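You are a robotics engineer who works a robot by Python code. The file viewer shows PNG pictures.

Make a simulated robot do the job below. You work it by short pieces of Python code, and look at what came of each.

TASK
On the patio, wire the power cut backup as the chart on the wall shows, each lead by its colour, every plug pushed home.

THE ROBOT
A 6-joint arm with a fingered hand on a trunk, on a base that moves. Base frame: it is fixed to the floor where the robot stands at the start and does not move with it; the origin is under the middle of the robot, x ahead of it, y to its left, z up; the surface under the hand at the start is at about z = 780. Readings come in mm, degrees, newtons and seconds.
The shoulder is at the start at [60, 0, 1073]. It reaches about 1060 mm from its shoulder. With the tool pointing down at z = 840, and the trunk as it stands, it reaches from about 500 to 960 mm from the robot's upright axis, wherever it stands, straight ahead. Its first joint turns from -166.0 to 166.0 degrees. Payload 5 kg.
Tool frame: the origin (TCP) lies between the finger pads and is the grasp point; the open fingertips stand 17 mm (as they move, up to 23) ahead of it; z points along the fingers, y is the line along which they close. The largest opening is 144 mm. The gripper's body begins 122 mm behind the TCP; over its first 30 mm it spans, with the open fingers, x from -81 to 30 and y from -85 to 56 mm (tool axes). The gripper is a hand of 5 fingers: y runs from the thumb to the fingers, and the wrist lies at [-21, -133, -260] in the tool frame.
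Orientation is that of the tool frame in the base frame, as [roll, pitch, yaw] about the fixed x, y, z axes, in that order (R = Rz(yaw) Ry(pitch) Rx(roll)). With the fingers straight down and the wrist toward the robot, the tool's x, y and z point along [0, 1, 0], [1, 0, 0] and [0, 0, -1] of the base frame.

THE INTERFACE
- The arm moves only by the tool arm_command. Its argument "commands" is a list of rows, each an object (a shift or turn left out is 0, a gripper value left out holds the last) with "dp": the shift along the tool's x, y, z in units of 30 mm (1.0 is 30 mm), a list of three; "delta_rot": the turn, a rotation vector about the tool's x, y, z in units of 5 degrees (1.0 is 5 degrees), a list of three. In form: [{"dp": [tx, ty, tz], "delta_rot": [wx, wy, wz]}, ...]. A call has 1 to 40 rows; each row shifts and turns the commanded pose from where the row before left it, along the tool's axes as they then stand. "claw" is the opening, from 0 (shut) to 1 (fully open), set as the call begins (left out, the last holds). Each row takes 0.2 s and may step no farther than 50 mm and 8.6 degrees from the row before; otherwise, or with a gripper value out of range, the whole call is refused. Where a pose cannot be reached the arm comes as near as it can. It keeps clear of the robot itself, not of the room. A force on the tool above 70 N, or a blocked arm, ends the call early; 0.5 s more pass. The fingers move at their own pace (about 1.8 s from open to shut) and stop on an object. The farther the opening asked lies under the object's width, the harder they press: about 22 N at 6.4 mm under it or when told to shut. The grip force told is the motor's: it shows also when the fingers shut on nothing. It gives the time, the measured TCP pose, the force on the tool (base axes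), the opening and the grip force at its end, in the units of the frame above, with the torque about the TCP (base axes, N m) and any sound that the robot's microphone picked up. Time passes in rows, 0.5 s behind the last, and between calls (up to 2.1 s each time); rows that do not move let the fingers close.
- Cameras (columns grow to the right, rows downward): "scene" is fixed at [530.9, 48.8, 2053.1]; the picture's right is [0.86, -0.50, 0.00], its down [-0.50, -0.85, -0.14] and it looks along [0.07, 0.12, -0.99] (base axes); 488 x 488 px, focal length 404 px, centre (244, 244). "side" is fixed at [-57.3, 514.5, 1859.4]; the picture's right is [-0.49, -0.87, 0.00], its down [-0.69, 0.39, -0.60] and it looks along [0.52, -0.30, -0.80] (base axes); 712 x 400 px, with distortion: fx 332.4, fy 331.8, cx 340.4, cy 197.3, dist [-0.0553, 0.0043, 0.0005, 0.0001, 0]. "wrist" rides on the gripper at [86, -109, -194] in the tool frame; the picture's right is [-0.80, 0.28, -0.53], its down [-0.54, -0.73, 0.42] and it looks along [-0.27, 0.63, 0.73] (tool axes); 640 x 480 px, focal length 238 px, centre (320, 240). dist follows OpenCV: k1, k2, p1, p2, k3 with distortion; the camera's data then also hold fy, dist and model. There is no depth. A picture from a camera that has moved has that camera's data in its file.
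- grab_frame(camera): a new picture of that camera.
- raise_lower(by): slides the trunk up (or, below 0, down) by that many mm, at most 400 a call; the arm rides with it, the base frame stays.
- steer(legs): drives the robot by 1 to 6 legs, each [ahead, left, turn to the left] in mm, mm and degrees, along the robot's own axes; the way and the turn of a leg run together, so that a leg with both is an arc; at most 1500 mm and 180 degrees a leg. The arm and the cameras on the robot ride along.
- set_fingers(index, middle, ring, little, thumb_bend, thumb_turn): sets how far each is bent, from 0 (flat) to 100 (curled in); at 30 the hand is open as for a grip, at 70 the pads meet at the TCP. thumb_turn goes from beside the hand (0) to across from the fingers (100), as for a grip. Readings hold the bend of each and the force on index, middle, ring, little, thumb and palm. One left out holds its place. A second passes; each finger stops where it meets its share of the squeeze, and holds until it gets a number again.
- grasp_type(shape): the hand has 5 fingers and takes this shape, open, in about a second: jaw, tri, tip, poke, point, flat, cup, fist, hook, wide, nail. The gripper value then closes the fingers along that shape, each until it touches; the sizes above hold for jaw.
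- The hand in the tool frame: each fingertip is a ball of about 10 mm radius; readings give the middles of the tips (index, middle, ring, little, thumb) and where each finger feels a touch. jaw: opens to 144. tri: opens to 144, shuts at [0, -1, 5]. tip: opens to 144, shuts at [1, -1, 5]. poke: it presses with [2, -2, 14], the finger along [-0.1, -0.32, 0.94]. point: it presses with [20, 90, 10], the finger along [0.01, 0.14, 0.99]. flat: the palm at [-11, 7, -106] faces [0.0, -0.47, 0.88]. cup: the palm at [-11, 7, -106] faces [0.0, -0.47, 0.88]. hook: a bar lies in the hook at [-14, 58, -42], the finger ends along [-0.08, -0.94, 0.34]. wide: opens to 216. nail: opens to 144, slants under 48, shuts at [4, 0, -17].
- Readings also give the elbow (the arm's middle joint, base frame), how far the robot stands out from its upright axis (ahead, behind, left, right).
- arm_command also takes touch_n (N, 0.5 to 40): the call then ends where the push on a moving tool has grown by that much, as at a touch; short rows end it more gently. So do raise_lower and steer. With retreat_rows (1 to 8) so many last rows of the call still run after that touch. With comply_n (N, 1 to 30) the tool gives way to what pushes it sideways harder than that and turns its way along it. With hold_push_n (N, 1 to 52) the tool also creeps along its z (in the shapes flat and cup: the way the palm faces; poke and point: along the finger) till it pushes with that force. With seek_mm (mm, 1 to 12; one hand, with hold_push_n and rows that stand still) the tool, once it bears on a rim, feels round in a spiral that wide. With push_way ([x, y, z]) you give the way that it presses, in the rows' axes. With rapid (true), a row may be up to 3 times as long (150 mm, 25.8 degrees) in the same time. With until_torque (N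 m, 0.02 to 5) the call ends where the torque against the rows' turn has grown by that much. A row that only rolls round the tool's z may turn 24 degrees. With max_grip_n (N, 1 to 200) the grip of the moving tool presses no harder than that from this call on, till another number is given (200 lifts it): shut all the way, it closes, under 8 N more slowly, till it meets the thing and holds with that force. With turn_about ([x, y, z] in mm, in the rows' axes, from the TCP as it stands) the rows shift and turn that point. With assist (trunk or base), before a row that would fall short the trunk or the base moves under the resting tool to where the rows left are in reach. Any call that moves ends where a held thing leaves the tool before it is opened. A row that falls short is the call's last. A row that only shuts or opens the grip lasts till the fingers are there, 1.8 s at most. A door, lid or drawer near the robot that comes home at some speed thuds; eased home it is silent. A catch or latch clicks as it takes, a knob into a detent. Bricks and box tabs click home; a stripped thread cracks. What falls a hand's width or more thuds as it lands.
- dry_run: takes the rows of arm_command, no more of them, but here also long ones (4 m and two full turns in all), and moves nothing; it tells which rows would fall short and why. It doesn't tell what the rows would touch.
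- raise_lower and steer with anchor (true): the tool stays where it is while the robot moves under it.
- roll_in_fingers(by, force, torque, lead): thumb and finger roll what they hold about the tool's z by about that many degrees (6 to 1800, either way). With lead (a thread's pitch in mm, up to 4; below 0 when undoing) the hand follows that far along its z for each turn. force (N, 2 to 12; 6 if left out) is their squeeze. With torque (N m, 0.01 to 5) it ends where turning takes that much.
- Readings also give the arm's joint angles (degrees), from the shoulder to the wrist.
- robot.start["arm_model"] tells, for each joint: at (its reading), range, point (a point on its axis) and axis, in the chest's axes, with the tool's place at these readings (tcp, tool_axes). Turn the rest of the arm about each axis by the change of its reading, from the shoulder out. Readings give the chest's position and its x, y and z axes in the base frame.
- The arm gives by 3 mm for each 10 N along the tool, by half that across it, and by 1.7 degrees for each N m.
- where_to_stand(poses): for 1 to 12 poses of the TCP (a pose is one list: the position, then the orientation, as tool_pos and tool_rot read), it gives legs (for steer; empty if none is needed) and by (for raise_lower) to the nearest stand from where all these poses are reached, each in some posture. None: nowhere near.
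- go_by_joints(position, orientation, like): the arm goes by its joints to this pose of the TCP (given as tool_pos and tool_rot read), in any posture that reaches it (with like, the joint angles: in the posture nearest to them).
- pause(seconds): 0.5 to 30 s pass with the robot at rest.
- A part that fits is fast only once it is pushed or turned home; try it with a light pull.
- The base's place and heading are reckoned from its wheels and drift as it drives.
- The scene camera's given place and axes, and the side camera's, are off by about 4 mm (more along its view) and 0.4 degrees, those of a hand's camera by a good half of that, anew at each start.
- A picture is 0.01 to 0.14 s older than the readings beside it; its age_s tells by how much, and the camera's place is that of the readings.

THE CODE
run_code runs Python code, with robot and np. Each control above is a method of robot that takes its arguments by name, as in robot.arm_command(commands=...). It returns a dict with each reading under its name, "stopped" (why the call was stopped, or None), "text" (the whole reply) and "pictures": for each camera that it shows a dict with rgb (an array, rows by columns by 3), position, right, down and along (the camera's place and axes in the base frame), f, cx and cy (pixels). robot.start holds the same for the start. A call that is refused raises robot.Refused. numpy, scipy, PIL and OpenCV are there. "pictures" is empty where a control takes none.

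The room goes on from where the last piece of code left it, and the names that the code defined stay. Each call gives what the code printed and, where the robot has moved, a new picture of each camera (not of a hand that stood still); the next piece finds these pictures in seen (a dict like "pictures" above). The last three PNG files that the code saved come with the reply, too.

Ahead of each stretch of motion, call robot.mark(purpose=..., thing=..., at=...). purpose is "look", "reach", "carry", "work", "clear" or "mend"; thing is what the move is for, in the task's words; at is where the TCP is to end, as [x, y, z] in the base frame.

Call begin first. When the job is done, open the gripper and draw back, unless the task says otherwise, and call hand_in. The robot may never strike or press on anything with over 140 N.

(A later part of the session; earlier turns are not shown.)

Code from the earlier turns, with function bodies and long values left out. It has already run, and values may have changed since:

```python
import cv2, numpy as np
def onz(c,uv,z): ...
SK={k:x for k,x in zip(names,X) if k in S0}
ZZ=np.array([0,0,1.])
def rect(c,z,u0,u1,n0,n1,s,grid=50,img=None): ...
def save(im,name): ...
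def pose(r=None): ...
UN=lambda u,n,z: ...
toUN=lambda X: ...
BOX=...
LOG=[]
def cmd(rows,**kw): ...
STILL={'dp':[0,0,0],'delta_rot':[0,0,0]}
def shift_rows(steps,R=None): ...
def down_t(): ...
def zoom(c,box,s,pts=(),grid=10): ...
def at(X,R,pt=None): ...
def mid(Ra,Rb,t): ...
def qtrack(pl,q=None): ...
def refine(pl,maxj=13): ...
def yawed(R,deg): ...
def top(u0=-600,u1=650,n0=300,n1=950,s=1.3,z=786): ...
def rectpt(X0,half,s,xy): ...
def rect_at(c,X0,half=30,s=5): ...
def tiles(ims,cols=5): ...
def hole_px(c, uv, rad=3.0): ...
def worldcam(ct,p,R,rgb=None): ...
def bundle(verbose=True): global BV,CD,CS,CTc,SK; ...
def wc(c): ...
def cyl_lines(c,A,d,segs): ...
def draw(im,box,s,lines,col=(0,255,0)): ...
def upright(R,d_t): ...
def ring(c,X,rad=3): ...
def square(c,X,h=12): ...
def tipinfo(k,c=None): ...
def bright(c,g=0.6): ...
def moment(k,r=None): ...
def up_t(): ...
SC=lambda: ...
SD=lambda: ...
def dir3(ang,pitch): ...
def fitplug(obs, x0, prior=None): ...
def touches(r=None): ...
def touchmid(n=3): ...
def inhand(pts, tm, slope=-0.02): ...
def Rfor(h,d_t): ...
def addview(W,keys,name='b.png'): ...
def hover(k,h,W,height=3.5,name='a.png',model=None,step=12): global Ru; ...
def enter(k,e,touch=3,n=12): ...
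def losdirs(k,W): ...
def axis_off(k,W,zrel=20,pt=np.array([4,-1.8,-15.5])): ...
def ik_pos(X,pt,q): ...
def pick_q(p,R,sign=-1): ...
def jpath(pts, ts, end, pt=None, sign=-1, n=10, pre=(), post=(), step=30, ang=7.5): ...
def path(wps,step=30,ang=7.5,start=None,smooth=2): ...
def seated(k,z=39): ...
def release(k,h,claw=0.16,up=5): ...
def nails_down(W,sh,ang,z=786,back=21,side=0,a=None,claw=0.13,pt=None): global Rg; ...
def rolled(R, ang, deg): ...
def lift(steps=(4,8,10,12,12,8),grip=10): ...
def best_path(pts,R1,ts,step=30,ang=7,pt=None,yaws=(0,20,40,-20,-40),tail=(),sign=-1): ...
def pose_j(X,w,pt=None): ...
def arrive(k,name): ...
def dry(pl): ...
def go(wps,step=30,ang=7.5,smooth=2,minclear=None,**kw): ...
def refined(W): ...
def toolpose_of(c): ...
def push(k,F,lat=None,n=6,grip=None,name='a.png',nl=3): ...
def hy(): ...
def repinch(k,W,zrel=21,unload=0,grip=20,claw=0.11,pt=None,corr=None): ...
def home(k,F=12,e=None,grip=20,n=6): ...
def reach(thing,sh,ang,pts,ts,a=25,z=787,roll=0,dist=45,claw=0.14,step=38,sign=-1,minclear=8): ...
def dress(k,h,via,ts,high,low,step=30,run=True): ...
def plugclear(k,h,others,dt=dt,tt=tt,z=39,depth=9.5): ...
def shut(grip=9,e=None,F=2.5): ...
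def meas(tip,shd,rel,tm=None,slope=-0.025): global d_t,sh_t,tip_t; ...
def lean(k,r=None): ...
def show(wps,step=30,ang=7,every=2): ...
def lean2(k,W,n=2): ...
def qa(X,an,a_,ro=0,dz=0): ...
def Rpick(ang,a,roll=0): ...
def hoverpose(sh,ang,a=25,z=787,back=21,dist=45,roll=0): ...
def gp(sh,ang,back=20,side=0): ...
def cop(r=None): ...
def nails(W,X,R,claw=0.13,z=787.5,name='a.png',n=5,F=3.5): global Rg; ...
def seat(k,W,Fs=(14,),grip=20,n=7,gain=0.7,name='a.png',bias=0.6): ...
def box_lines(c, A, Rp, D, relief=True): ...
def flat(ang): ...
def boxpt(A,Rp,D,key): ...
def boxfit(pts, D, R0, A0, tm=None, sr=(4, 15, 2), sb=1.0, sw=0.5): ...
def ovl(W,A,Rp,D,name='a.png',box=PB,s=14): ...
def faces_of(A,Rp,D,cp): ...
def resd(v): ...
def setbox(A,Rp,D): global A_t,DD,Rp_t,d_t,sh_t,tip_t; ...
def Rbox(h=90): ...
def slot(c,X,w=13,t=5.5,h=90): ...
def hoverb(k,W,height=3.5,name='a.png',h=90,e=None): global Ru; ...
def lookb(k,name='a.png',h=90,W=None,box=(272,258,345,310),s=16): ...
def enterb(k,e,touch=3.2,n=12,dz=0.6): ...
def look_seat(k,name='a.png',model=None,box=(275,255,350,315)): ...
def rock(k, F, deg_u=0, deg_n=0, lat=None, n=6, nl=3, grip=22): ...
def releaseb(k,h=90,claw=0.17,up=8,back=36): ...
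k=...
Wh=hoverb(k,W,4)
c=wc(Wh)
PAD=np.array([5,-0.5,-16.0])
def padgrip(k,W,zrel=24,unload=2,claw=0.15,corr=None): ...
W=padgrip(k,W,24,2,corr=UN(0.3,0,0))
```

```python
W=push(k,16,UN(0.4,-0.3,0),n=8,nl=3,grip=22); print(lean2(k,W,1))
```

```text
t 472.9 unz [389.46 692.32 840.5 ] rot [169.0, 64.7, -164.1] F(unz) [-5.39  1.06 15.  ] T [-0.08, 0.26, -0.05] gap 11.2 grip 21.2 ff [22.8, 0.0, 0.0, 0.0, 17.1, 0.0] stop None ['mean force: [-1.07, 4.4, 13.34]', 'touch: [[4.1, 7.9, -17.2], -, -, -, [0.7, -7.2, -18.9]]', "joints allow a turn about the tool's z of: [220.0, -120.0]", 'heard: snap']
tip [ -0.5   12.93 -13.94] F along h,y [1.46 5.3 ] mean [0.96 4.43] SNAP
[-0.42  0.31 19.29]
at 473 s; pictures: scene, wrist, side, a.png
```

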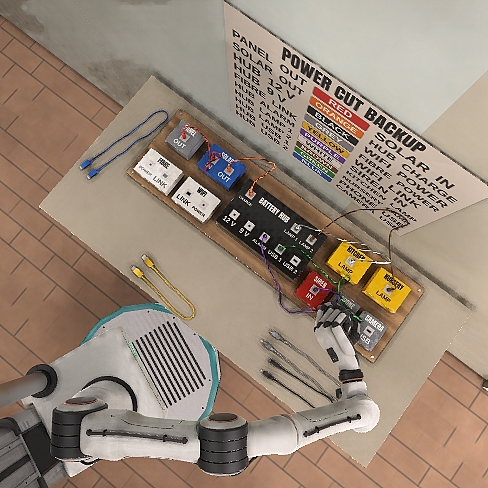

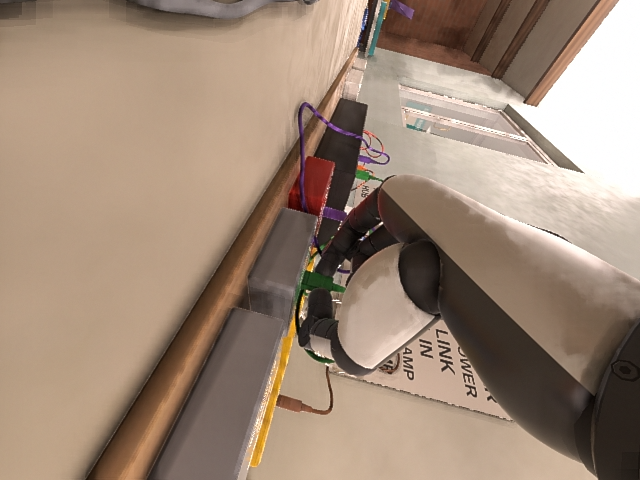

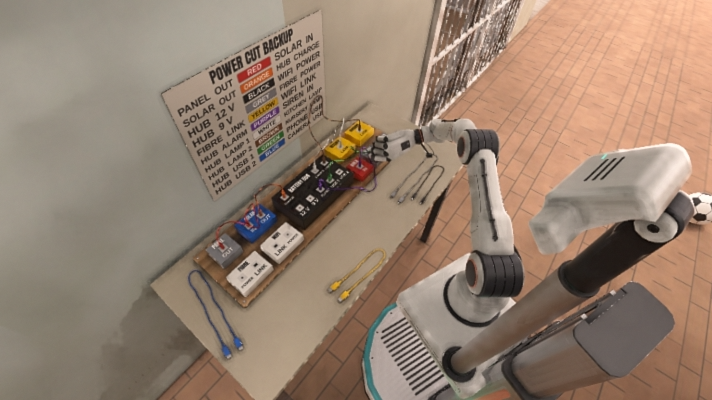

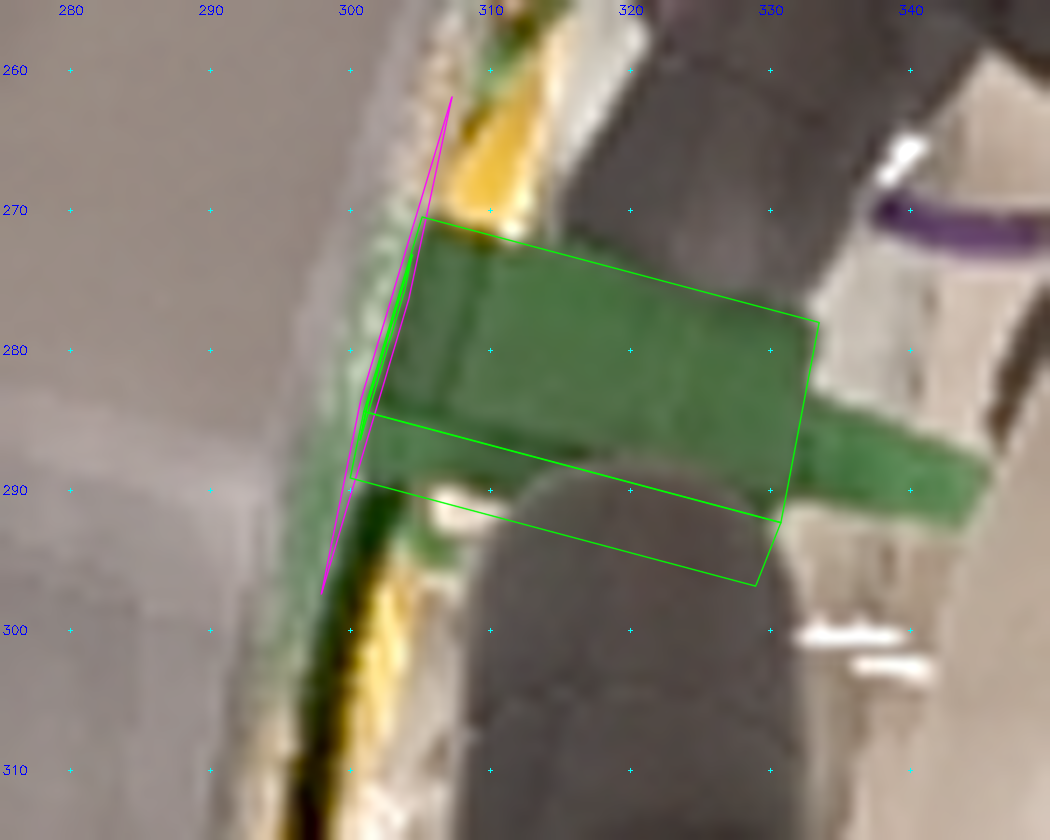

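```python
g=robot.grab_frame(camera='wrist'); print([x for x in g if x!='pictures']); print(g['text'])
for l in LOG:
    if 35<l['t']<62 or 412<l['t']<437: print(l['t'],toUN(np.array(l['tool_pos'])).round(1),'Fz',l['force'][2],'gap',l['finger_gap'],'heard' in l['text'])
```

```text
['stopped', 'text', 'taken']
taken
37.5 [-39.5 792.1 927.5] Fz 0.3 gap 0.8 False
39.3 [-34.8 790.8 882.4] Fz -1.0 gap 0.8 False
41.6 [-34.3 792.  876.3] Fz 0.2 gap 0.4 False
43.3 [-36.  793.  872.3] Fz 6.9 gap 0.5 False
45.5 [-35.8 793.1 869.7] Fz 14.3 gap 0.1 False
46.1 [-35.9 792.9 869.8] Fz 6.4 gap 0.1 False
49.4 [-31.7 797.  875.4] Fz -0.8 gap 19.8 False
51.2 [-31.  796.4 878.5] Fz 0.8 gap 3.9 False
52.9 [-31.7 797.6 874.1] Fz 19.2 gap 4.6 False
54.9 [-32.6 796.7 873.2] Fz 16.8 gap 4.2 False
56.7 [-33.8 794.8 867.9] Fz 21.2 gap 4.3 True
57.8 [-31.2 793.5 868.3] Fz 8.9 gap 4.0 False
59.0 [-30.8 793.7 871.7] Fz -1.7 gap 2.4 False
413.4 [132.2 708.3 880.6] Fz 0.4 gap 6.1 False
415.9 [132.2 710.4 878.1] Fz -0.1 gap 5.8 False
417.2 [133.6 710.2 875.7] Fz 5.0 gap 5.7 False
418.9 [131.4 709.4 868.6] Fz 11.8 gap 4.8 False
420.4 [132.9 710.  875.5] Fz 0.1 gap 20.5 False
421.9 [135.  710.6 879.8] Fz 2.3 gap 7.3 False
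423.8 [133.8 710.4 873. ] Fz 7.4 gap 6.5 False
425.7 [134.4 709.7 867.7] Fz 8.0 gap 6.5 False
427.2 [133.2 709.6 866.3] Fz 11.9 gap 6.2 False
428.6 [134.3 709.8 864.8] Fz 12.0 gap 6.6 False
430.1 [132.5 718.8 874. ] Fz 0.4 gap 23.0 False
431.4 [133.4 722.3 874.7] Fz 0.3 gap 10.8 False
433.1 [133.5 722.  870. ] Fz 17.2 gap 10.9 False
434.2 [133.8 721.3 866.4] Fz 20.9 gap 10.5 False
436.5 [134.6 678.6 886. ] Fz -1.2 gap 25.9 False
at 473 s; pictures: none, as the robot has not moved
```

```python
Rpad=pose()[1]
W=releaseb(k,90,0.17,10,50)
save(top(),'c.png')
```

```text
t 475.2 unz [390.68 643.95 864.4 ] rot [168.7, 64.9, -164.6] F(unz) [-0.67  1.02  0.5 ] T [0.01, 0.01, 0.0] gap 26.3 grip 0.0 ff [0.1, 0.1, 0.1, 0.0, 0.1, 0.0] stop None ["joints allow a turn about the tool's z of: [220.0, -120.0]"]
at 475 s; pictures: scene, wrist, side, a.png, c.png
```

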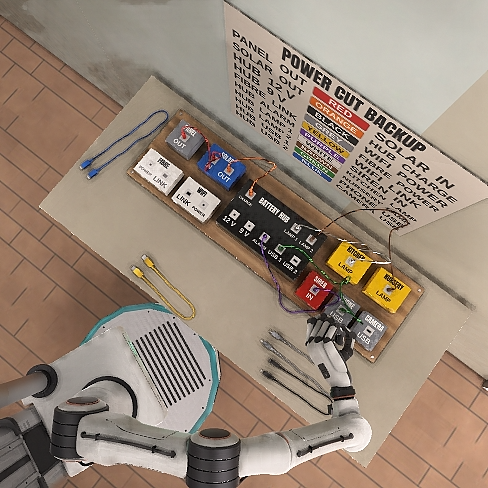

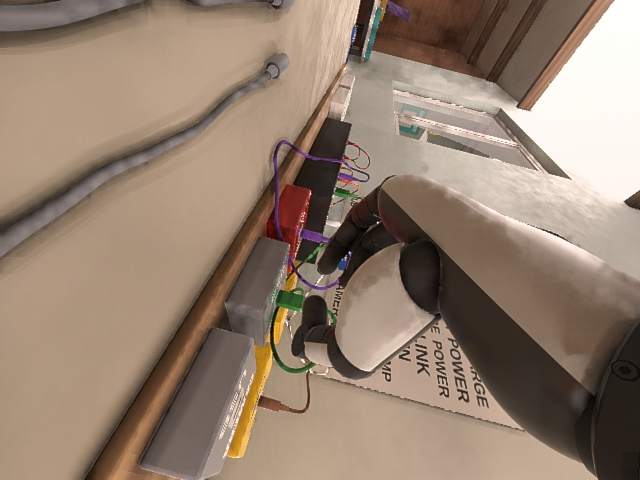

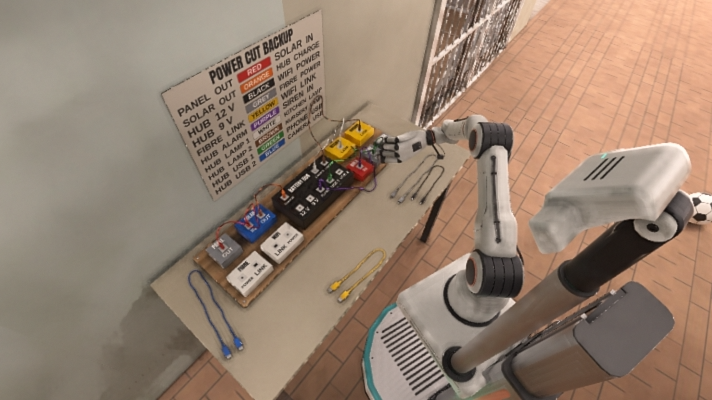

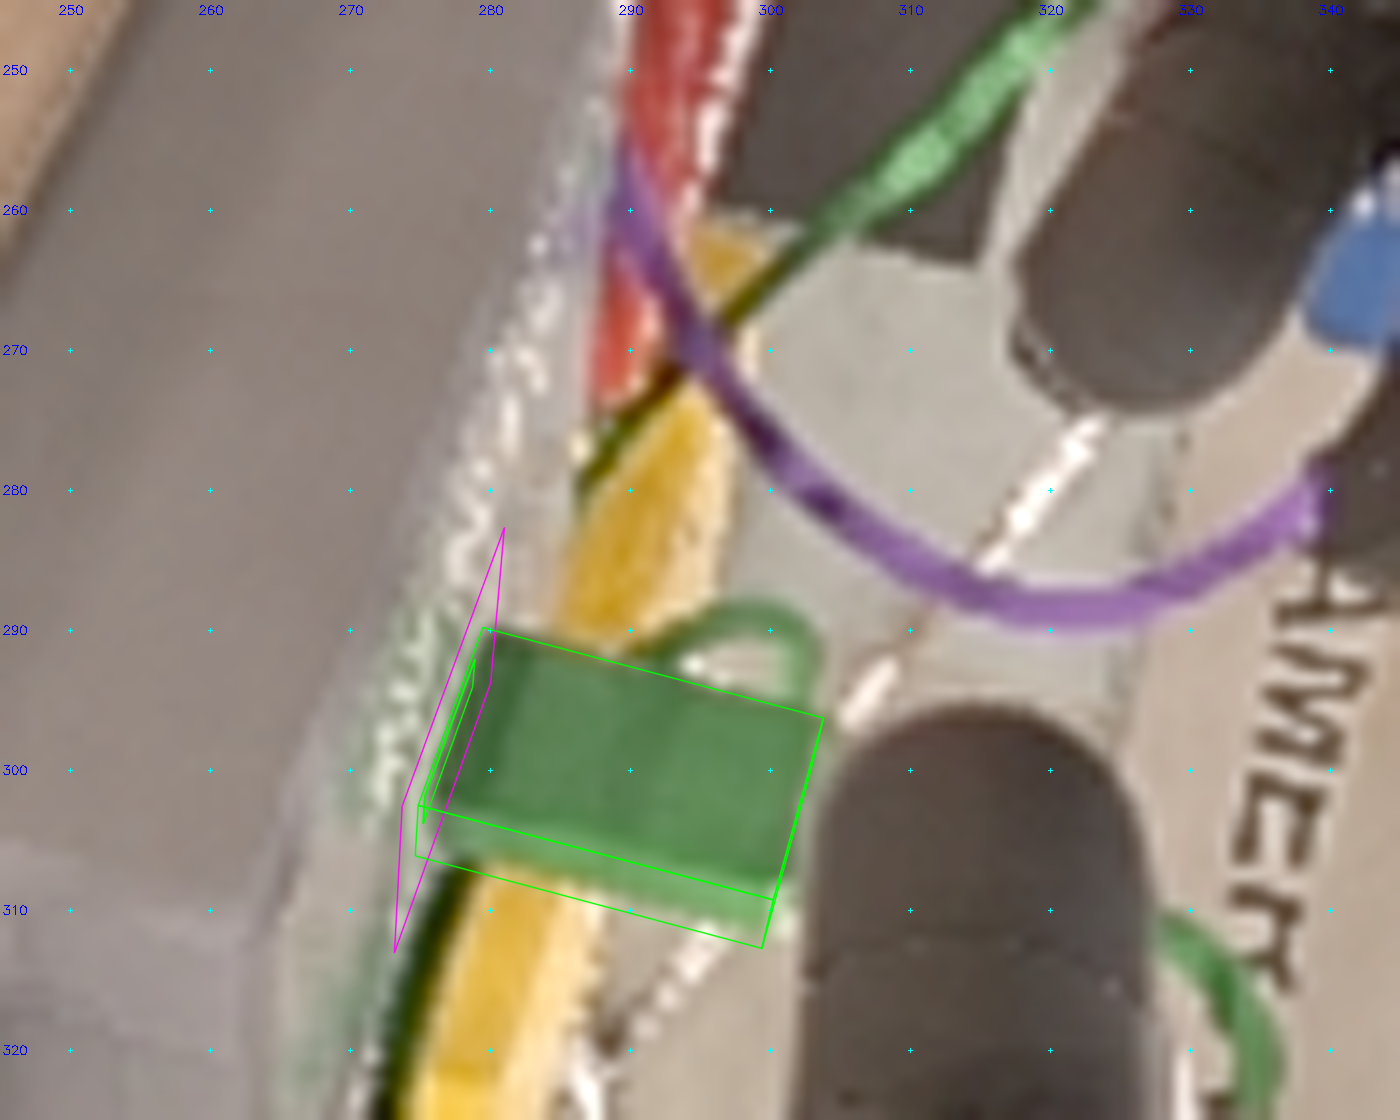

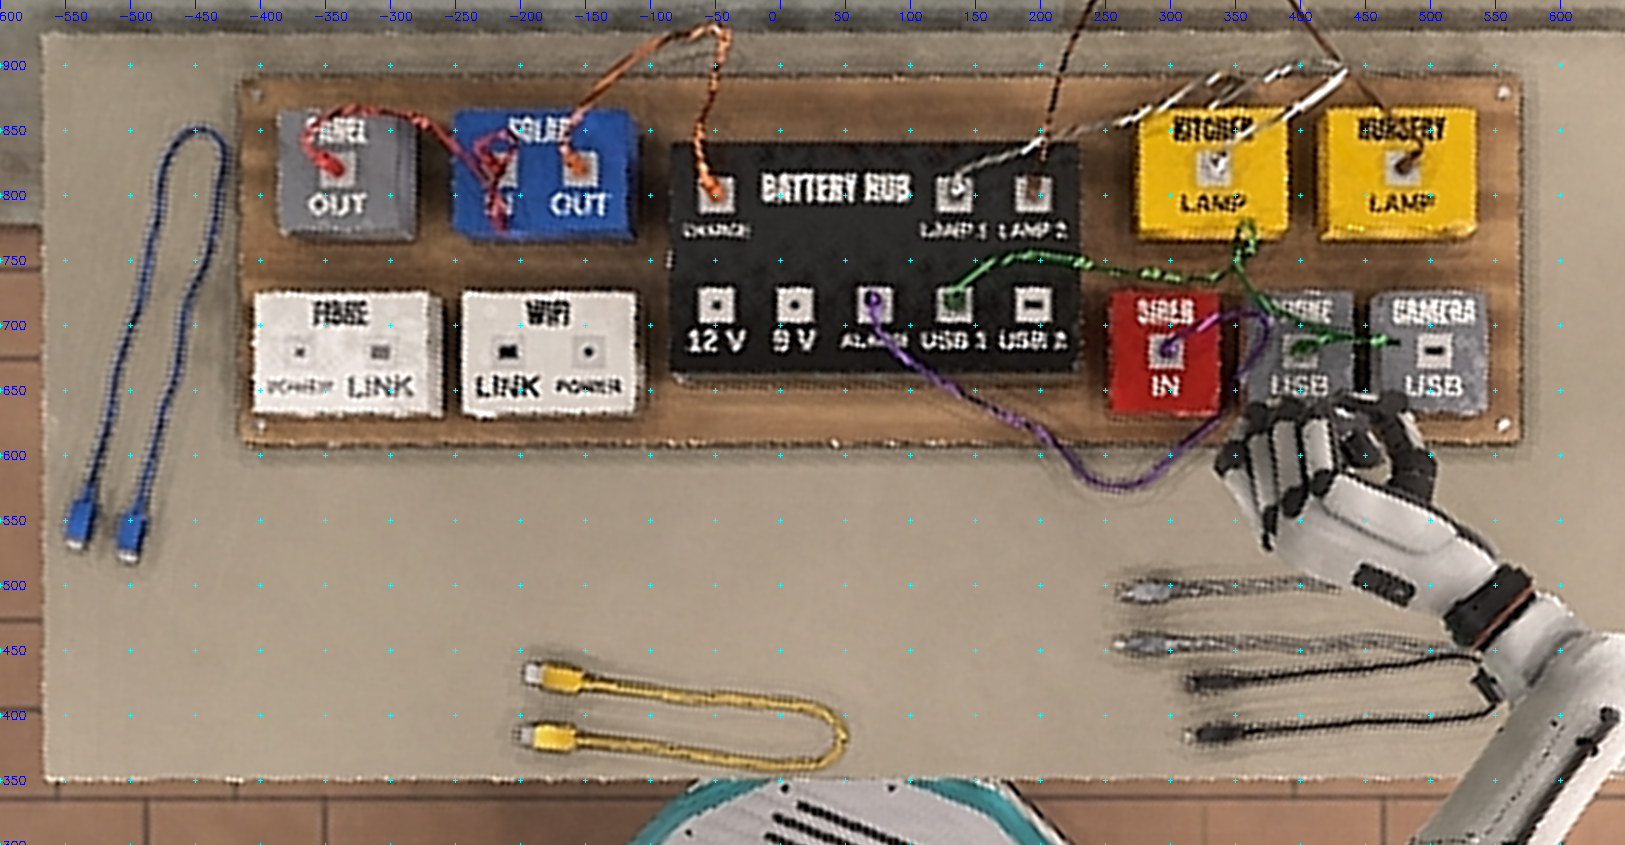

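```python
k='USB1'
BOX[:]=[b for b in BOX if not(abs(b[0]+6-134.6)<2 and abs(b[2]+6-704.3)<2)]
tg=at(SK[k]+21*ZZ+UN(0.3,0,0),Rpad,PAD)
robot.mark(purpose='reach',thing='green plug in HUB USB 1 (try it with a light pull)',at=tg[0].round().tolist())
wps=[at(UN(360,615,915),Rpad,PAD),at(UN(190,650,935),Rpad,PAD),at(UN(137,678,915),Rpad,PAD),at(SK[k]+UN(0.3,-6,27),Rpad,PAD)]
r=go(wps,step=30,ang=7,claw=0.16); W=look_seat(k); print(toUN(axis_off(k,W,20,PAD)))
```

```text
rows 14 ik True margin 37 jump 5 |j6|min 81 clear (8.2, 9) end [ 10.  40. 106. -65. -81. -12.]
t 478.4 unz [132.98 713.84 877.3 ] rot [169.2, 64.4, -163.4] F(unz) [ 0.02 -0.76  1.2 ] T [0.01, 0.0, 0.06] gap 22.0 grip 0.0 ff [0.0, 0.0, 0.0, 0.0, 0.0, 0.0] stop None ["joints allow a turn about the tool's z of: [230.0, -100.0]"]
[-0.42  7.33 -2.66]
at 479 s; pictures: scene, wrist, side, a.png
```

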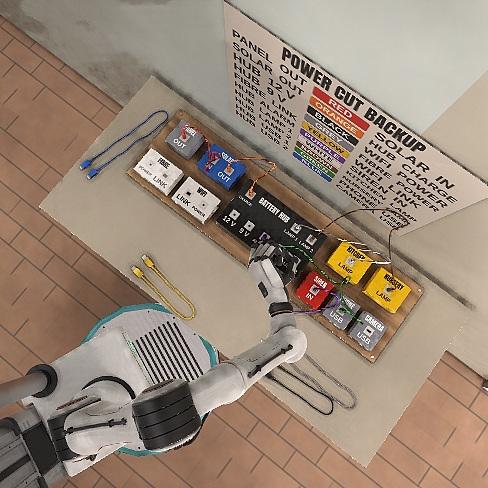

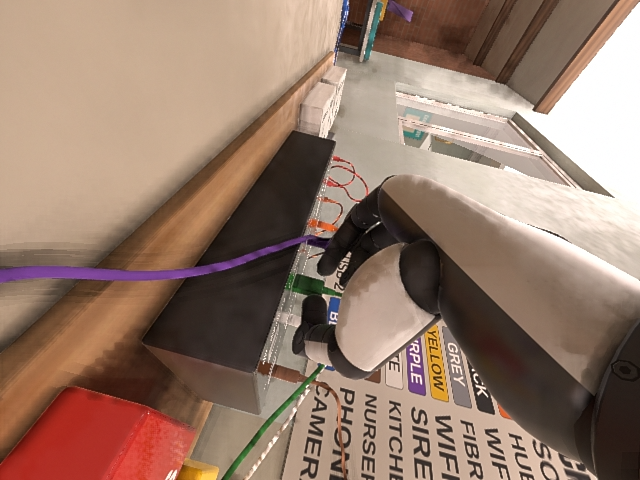

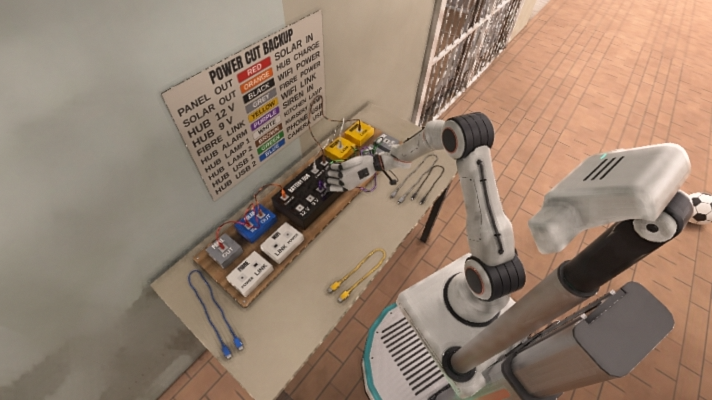

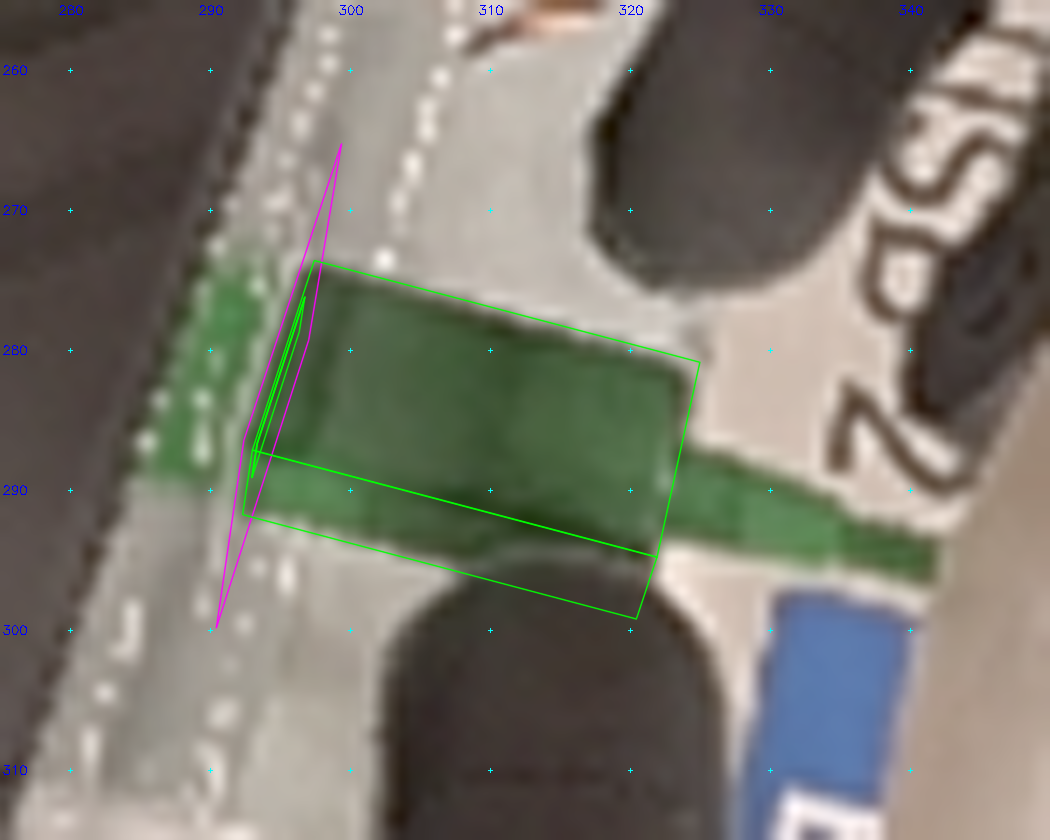

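```python
e=axis_off(k,W,20,PAD)+UN(0.2,-0.3,0)
cmd(shift_rows([0.55*e,0.45*e])); 
cmd([STILL]*3,claw=0.0,max_grip_n=22); W0=look_seat(k,'b.png'); print(lean2(k,W0,1))
robot.mark(purpose='work',thing='green plug in HUB USB 1 (light pull)',at=pose()[0].round().tolist())
cmd([STILL]*4,hold_push_n=7,push_way=(-np.array(down_t())).tolist()); W=look_seat(k); print(lean2(k,W,1))
```

```text
t 479.4 unz [132.91 719.36 876.4 ] rot [169.2, 64.4, -163.4] F(unz) [ 0.52 -1.39  0.4 ] T [0.01, 0.0, 0.07] gap 23.1 grip 0.1 ff [0.0, 0.0, 0.0, 0.0, 0.0, 0.0] stop None ["joints allow a turn about the tool's z of: [230.0, -100.0]"]
t 481.1 unz [132.67 719.56 876.2 ] rot [169.2, 64.4, -163.5] F(unz) [-0.13  0.48  0.3 ] T [-0.05, -0.06, 0.01] gap 9.7 grip 22.0 ff [20.1, 0.0, 0.1, 0.0, 19.2, 0.0] stop None ['mean force: [-0.31, 0.67, 0.43]', 'touch: [[2.8, 7.6, -16.4], -, -, -, [2.8, -7.6, -18.3]]', "joints allow a turn about the tool's z of: [230.0, -100.0]"]
[ 0.35 -0.91 23.45]
t 482.3 unz [133.7  721.63 878.  ] rot [169.5, 64.8, -163.4] F(unz) [ 1.9  -0.65 -8.1 ] T [0.03, -0.11, 0.04] gap 9.3 grip 21.7 ff [20.0, 0.0, 0.0, 0.0, 21.3, 0.0] stop None ['mean force: [0.24, -0.7, -5.86]', 'touch: [[4.2, 7.8, -15.8], -, -, -, [3.8, -7.0, -17.2]]', "joints allow a turn about the tool's z of: [230.0, -100.0]"]
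[ 0.06  0.51 24.15]
at 482 s; pictures: scene, wrist, side, b.png, a.png
```

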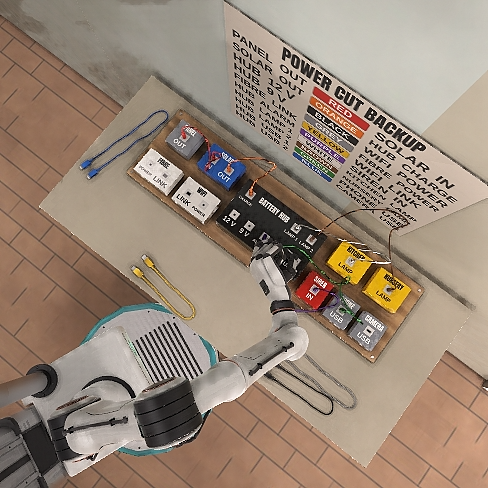

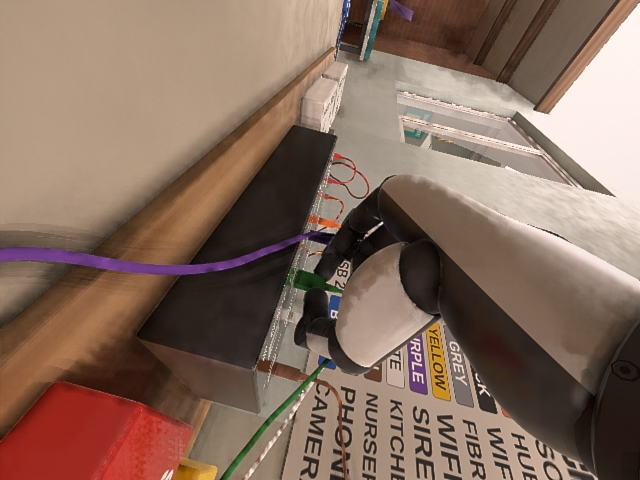

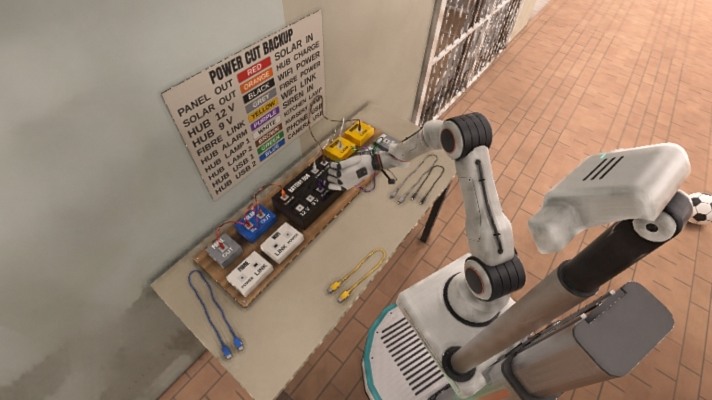

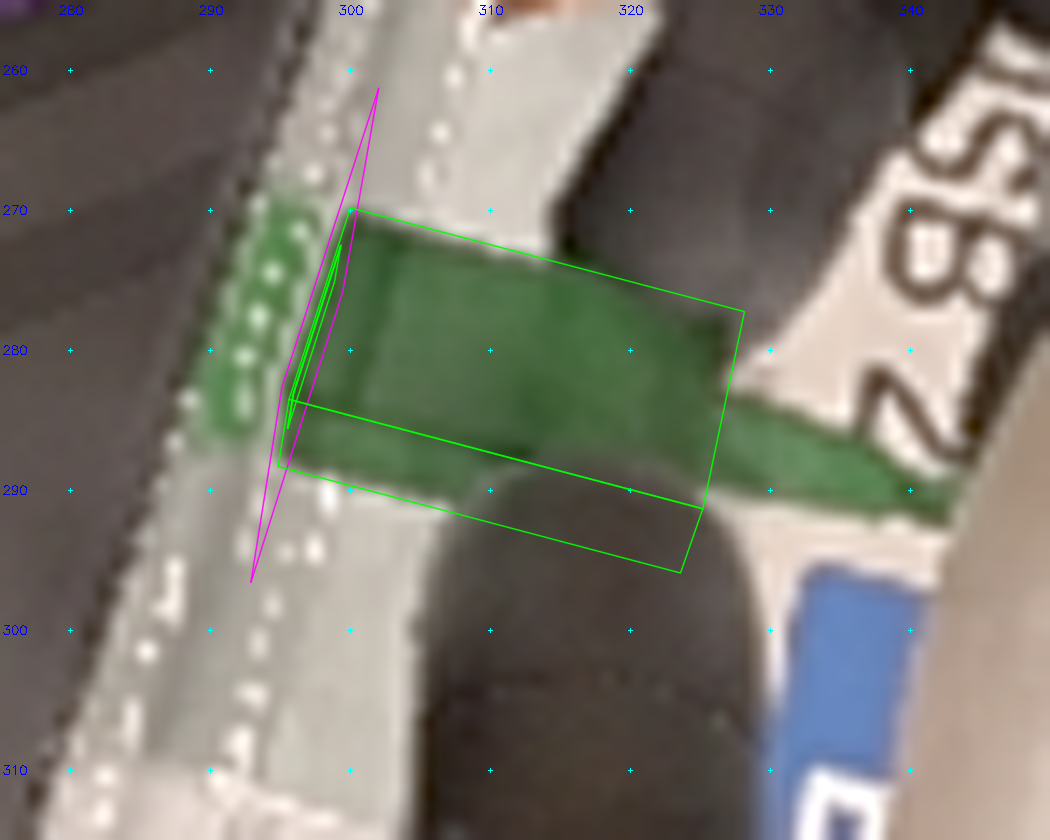

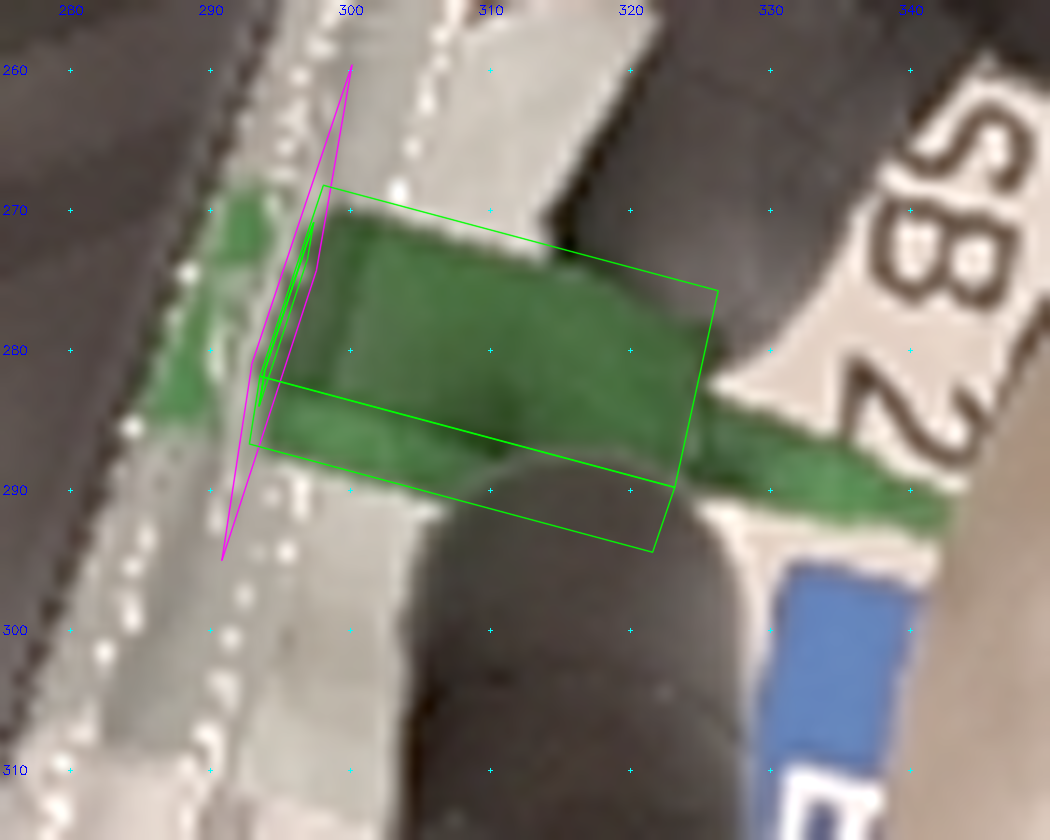

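```python
W=push(k,14,UN(0.3,0,0),n=5,nl=2,grip=22,name='b.png'); print(lean2(k,W,1))
```

```text
t 483.5 unz [131.72 720.69 874.1 ] rot [169.5, 64.8, -163.4] F(unz) [-1.78 -1.23 13.9 ] T [-0.03, 0.25, 0.0] gap 9.7 grip 22.0 ff [22.5, 0.0, 0.0, 0.0, 20.9, 0.1] stop None ['mean force: [-1.81, 1.13, 13.62]', 'touch: [[3.7, 8.3, -16.4], -, -, -, [2.4, -8.3, -18.0]]', "joints allow a turn about the tool's z of: [230.0, -100.0]"]
tip [ -0.46  10.94 -10.94] F along h,y [-1.09  1.87] mean [-1.13  1.81] 
[-0.23 -1.12 21.33]
at 484 s; pictures: scene, wrist, side, b.png
```

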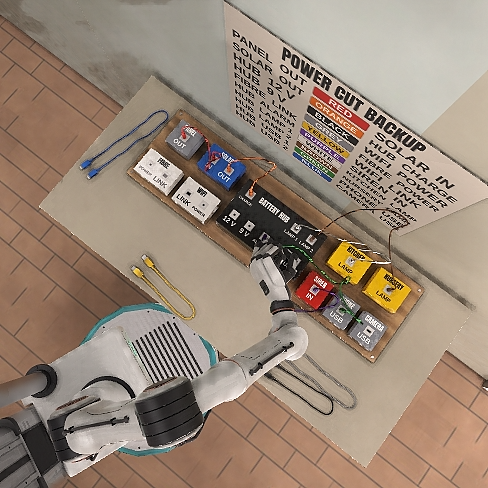

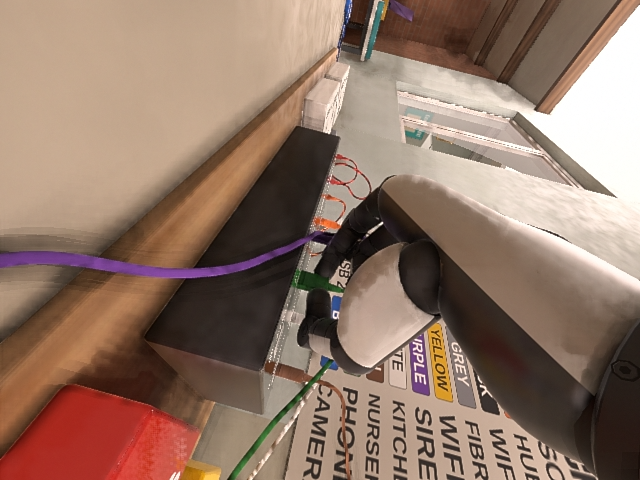

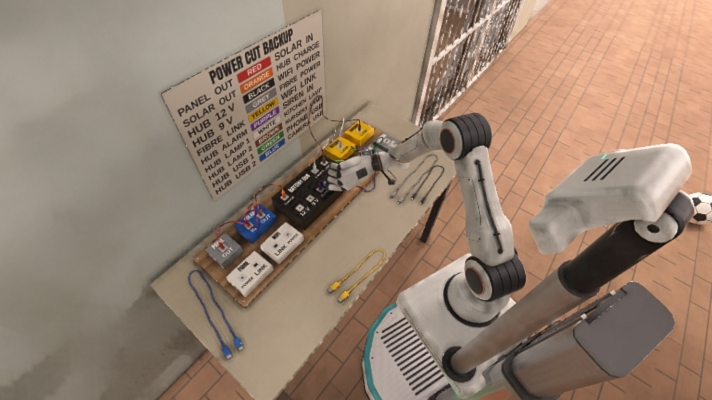

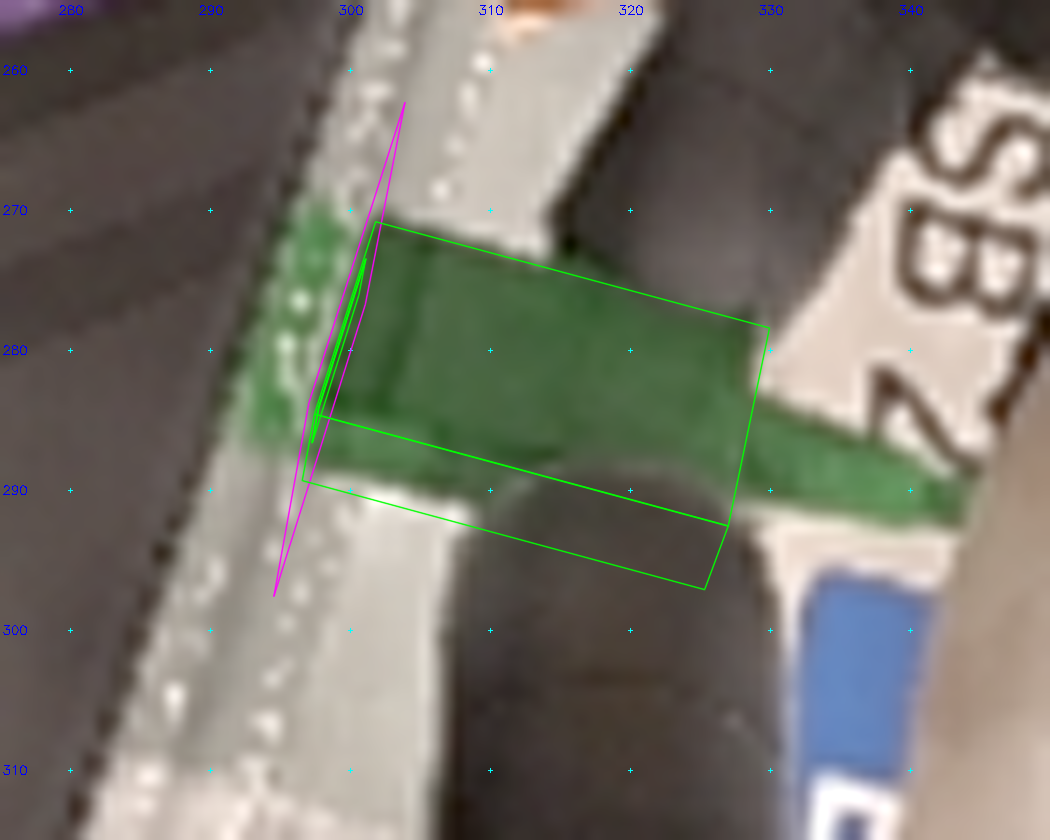

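```python
W=releaseb(k,90,0.17,8,44)
save(top(-590,-400,480,660,6),'b.png')
for an in (245,255,262):
    for a_ in (18,24): print(an,a_,qa(UN(-500,545,785),an,a_,3))
```

```text
t 485.8 unz [133.6 678.3 891.6] rot [169.4, 64.7, -163.5] F(unz) [0.22 0.56 0.7 ] T [0.03, 0.0, -0.01] gap 26.0 grip 0.1 ff [0.0, 0.0, 0.0, 0.1, 0.0, 0.1] stop None ["joints allow a turn about the tool's z of: [230.0, -100.0]"]
245 18 [-56.0, 51.0, 83.0, -102.0, -42.0, 113.0]
245 24 [-54.0, 54.0, 79.0, -100.0, -49.0, 117.0]
255 18 [-55.0, 55.0, 75.0, -106.0, -52.0, 115.0]
255 24 [-53.0, 59.0, 70.0, -104.0, -60.0, 121.0]
262 18 [-55.0, 58.0, 69.0, -108.0, -60.0, 117.0]
262 24 [-53.0, 63.0, 62.0, -106.0, -68.0, 124.0]
at 486 s; pictures: scene, wrist, side, a.png, b.png
```

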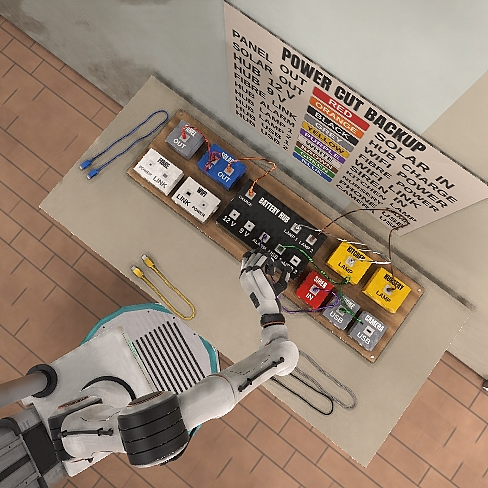

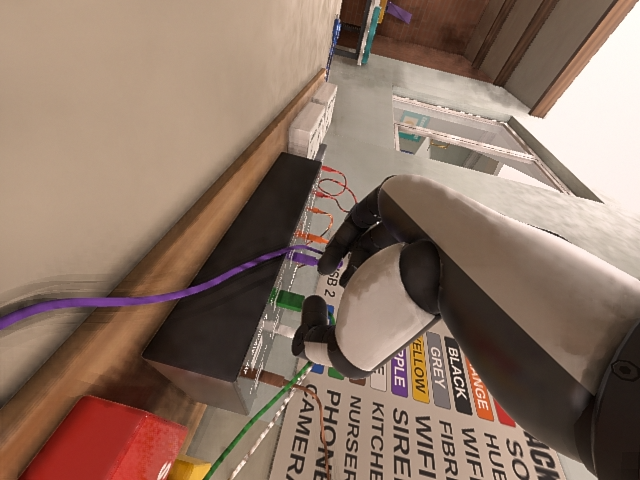

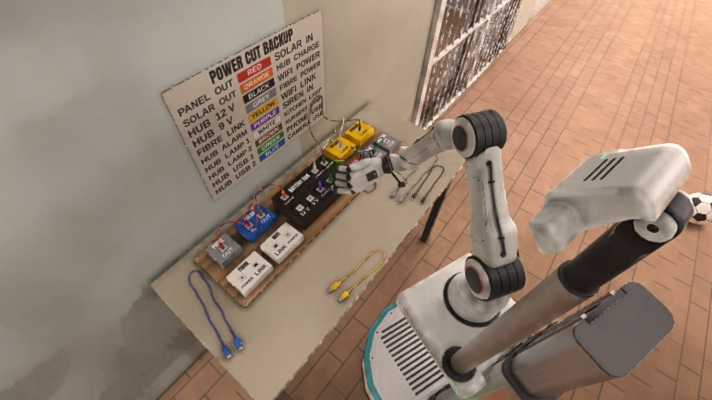

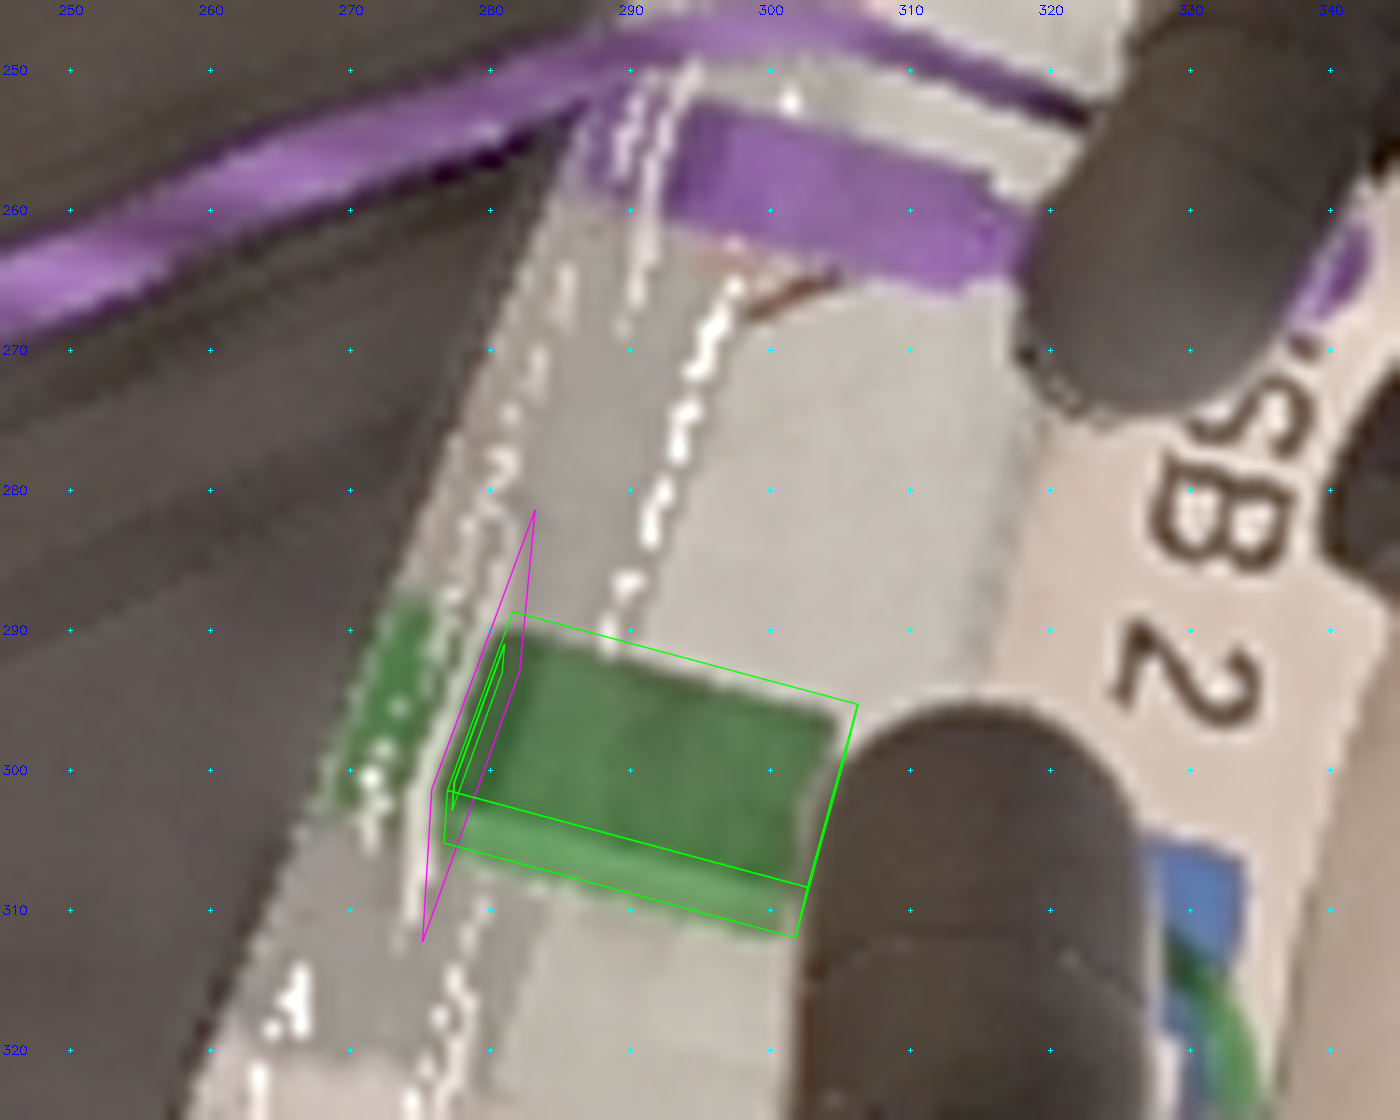

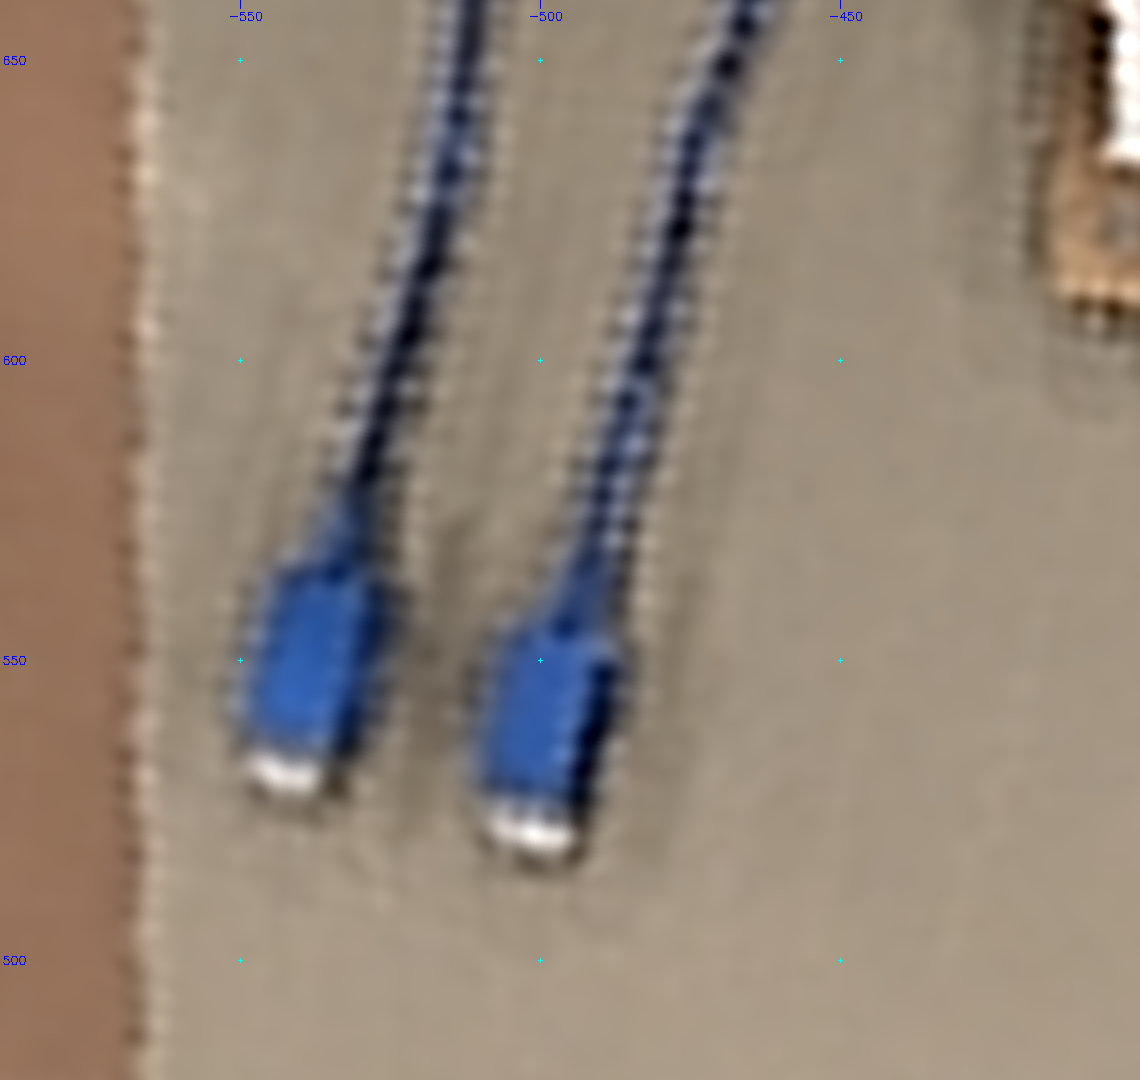

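```python
LEAD='blue'
endp=hoverpose((-501,527),257,21,787,dist=45,roll=3.5)
wps=jpath([UN(115,645,940),UN(-60,630,955),UN(-320,580,920)],[.05,.3,.72],endp); show(wps,42,8)
```

```text
[136. 670. 895.] plug [-0.05 -0.01 -1.  ] fingers 97 -25 [ 12.  36. 112. -66. -83. -13.] (26.3, 1)
[119. 654. 924.] plug [-0.07 -0.05 -1.  ] fingers 97 -27 [ 12.  29. 117. -67. -82.  -9.] (48.9, 1)
[ 49. 639. 946.] plug [-0.14 -0.21 -0.97] fingers 103 -35 [  5.  23. 119. -72. -80.   6.] (72.5, 1)
[-28. 633. 952.] plug [-0.17 -0.39 -0.91] fingers 112 -44 [ -3.  21. 118. -76. -77.  20.] (85.0, 5)
[-104.  622.  949.] plug [-0.17 -0.56 -0.81] fingers 123 -53 [-12.  21. 115. -81. -74.  36.] (84.1, 5)
[-185.  606.  938.] plug [-0.15 -0.74 -0.66] fingers 139 -63 [-21.  24. 110. -86. -72.  53.] (98.8, 5)
[-261.  591.  928.] plug [-0.12 -0.85 -0.51] fingers 159 -70 [-30.  28. 104. -91. -69.  69.] (93.6, 5)
[-339.  575.  908.] plug [-0.11 -0.93 -0.35] fingers -168 -75 [-39.  34.  96. -96. -66.  86.] (84.9, 5)
[-406.  558.  871.] plug [-0.14 -0.97 -0.2 ] fingers -133 -73 [ -46.   42.   87. -101.  -63.  102.] (56.1, 10)
[-464.  542.  837.] plug [-0.19 -0.98 -0.08] fingers -114 -69 [ -51.   49.   79. -105.  -61.  116.] (54.8, 1)
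rows 19 ik True margin 28 jump 9 |j6|min 61 clear (26.3, 1) end [ -52.   50.   77. -106.  -61.  119.]
at 486 s; pictures: none, as the robot has not moved
```

```python
W=reach('blue lead, first plug',(-501,527),257,[UN(115,645,940),UN(-60,630,955),UN(-320,580,920)],[.05,.3,.72],a=21,z=787,roll=3.5,claw=0.16,step=42)
save(rect(wc(W),788.3,-560,-460,495,595,10,grid=10),'a.png')
```

```text
rows 19 ik True margin 28 jump 9 |j6|min 61 clear (26.3, 1) end [ -52.   50.   77. -106.  -61.  119.]
t 490.7 unz [-478.31  536.74  827.9 ] rot [176.2, -21.0, -169.7] F(unz) [0.35 0.61 0.1 ] T [0.02, -0.01, 0.0] gap 22.3 grip 0.1 ff [0.0, 0.1, 0.0, 0.0, 0.0, 0.0] stop None ["joints allow a turn about the tool's z of: [40.0, -50.0]"]
at 491 s; pictures: scene, wrist, side, a.png
```

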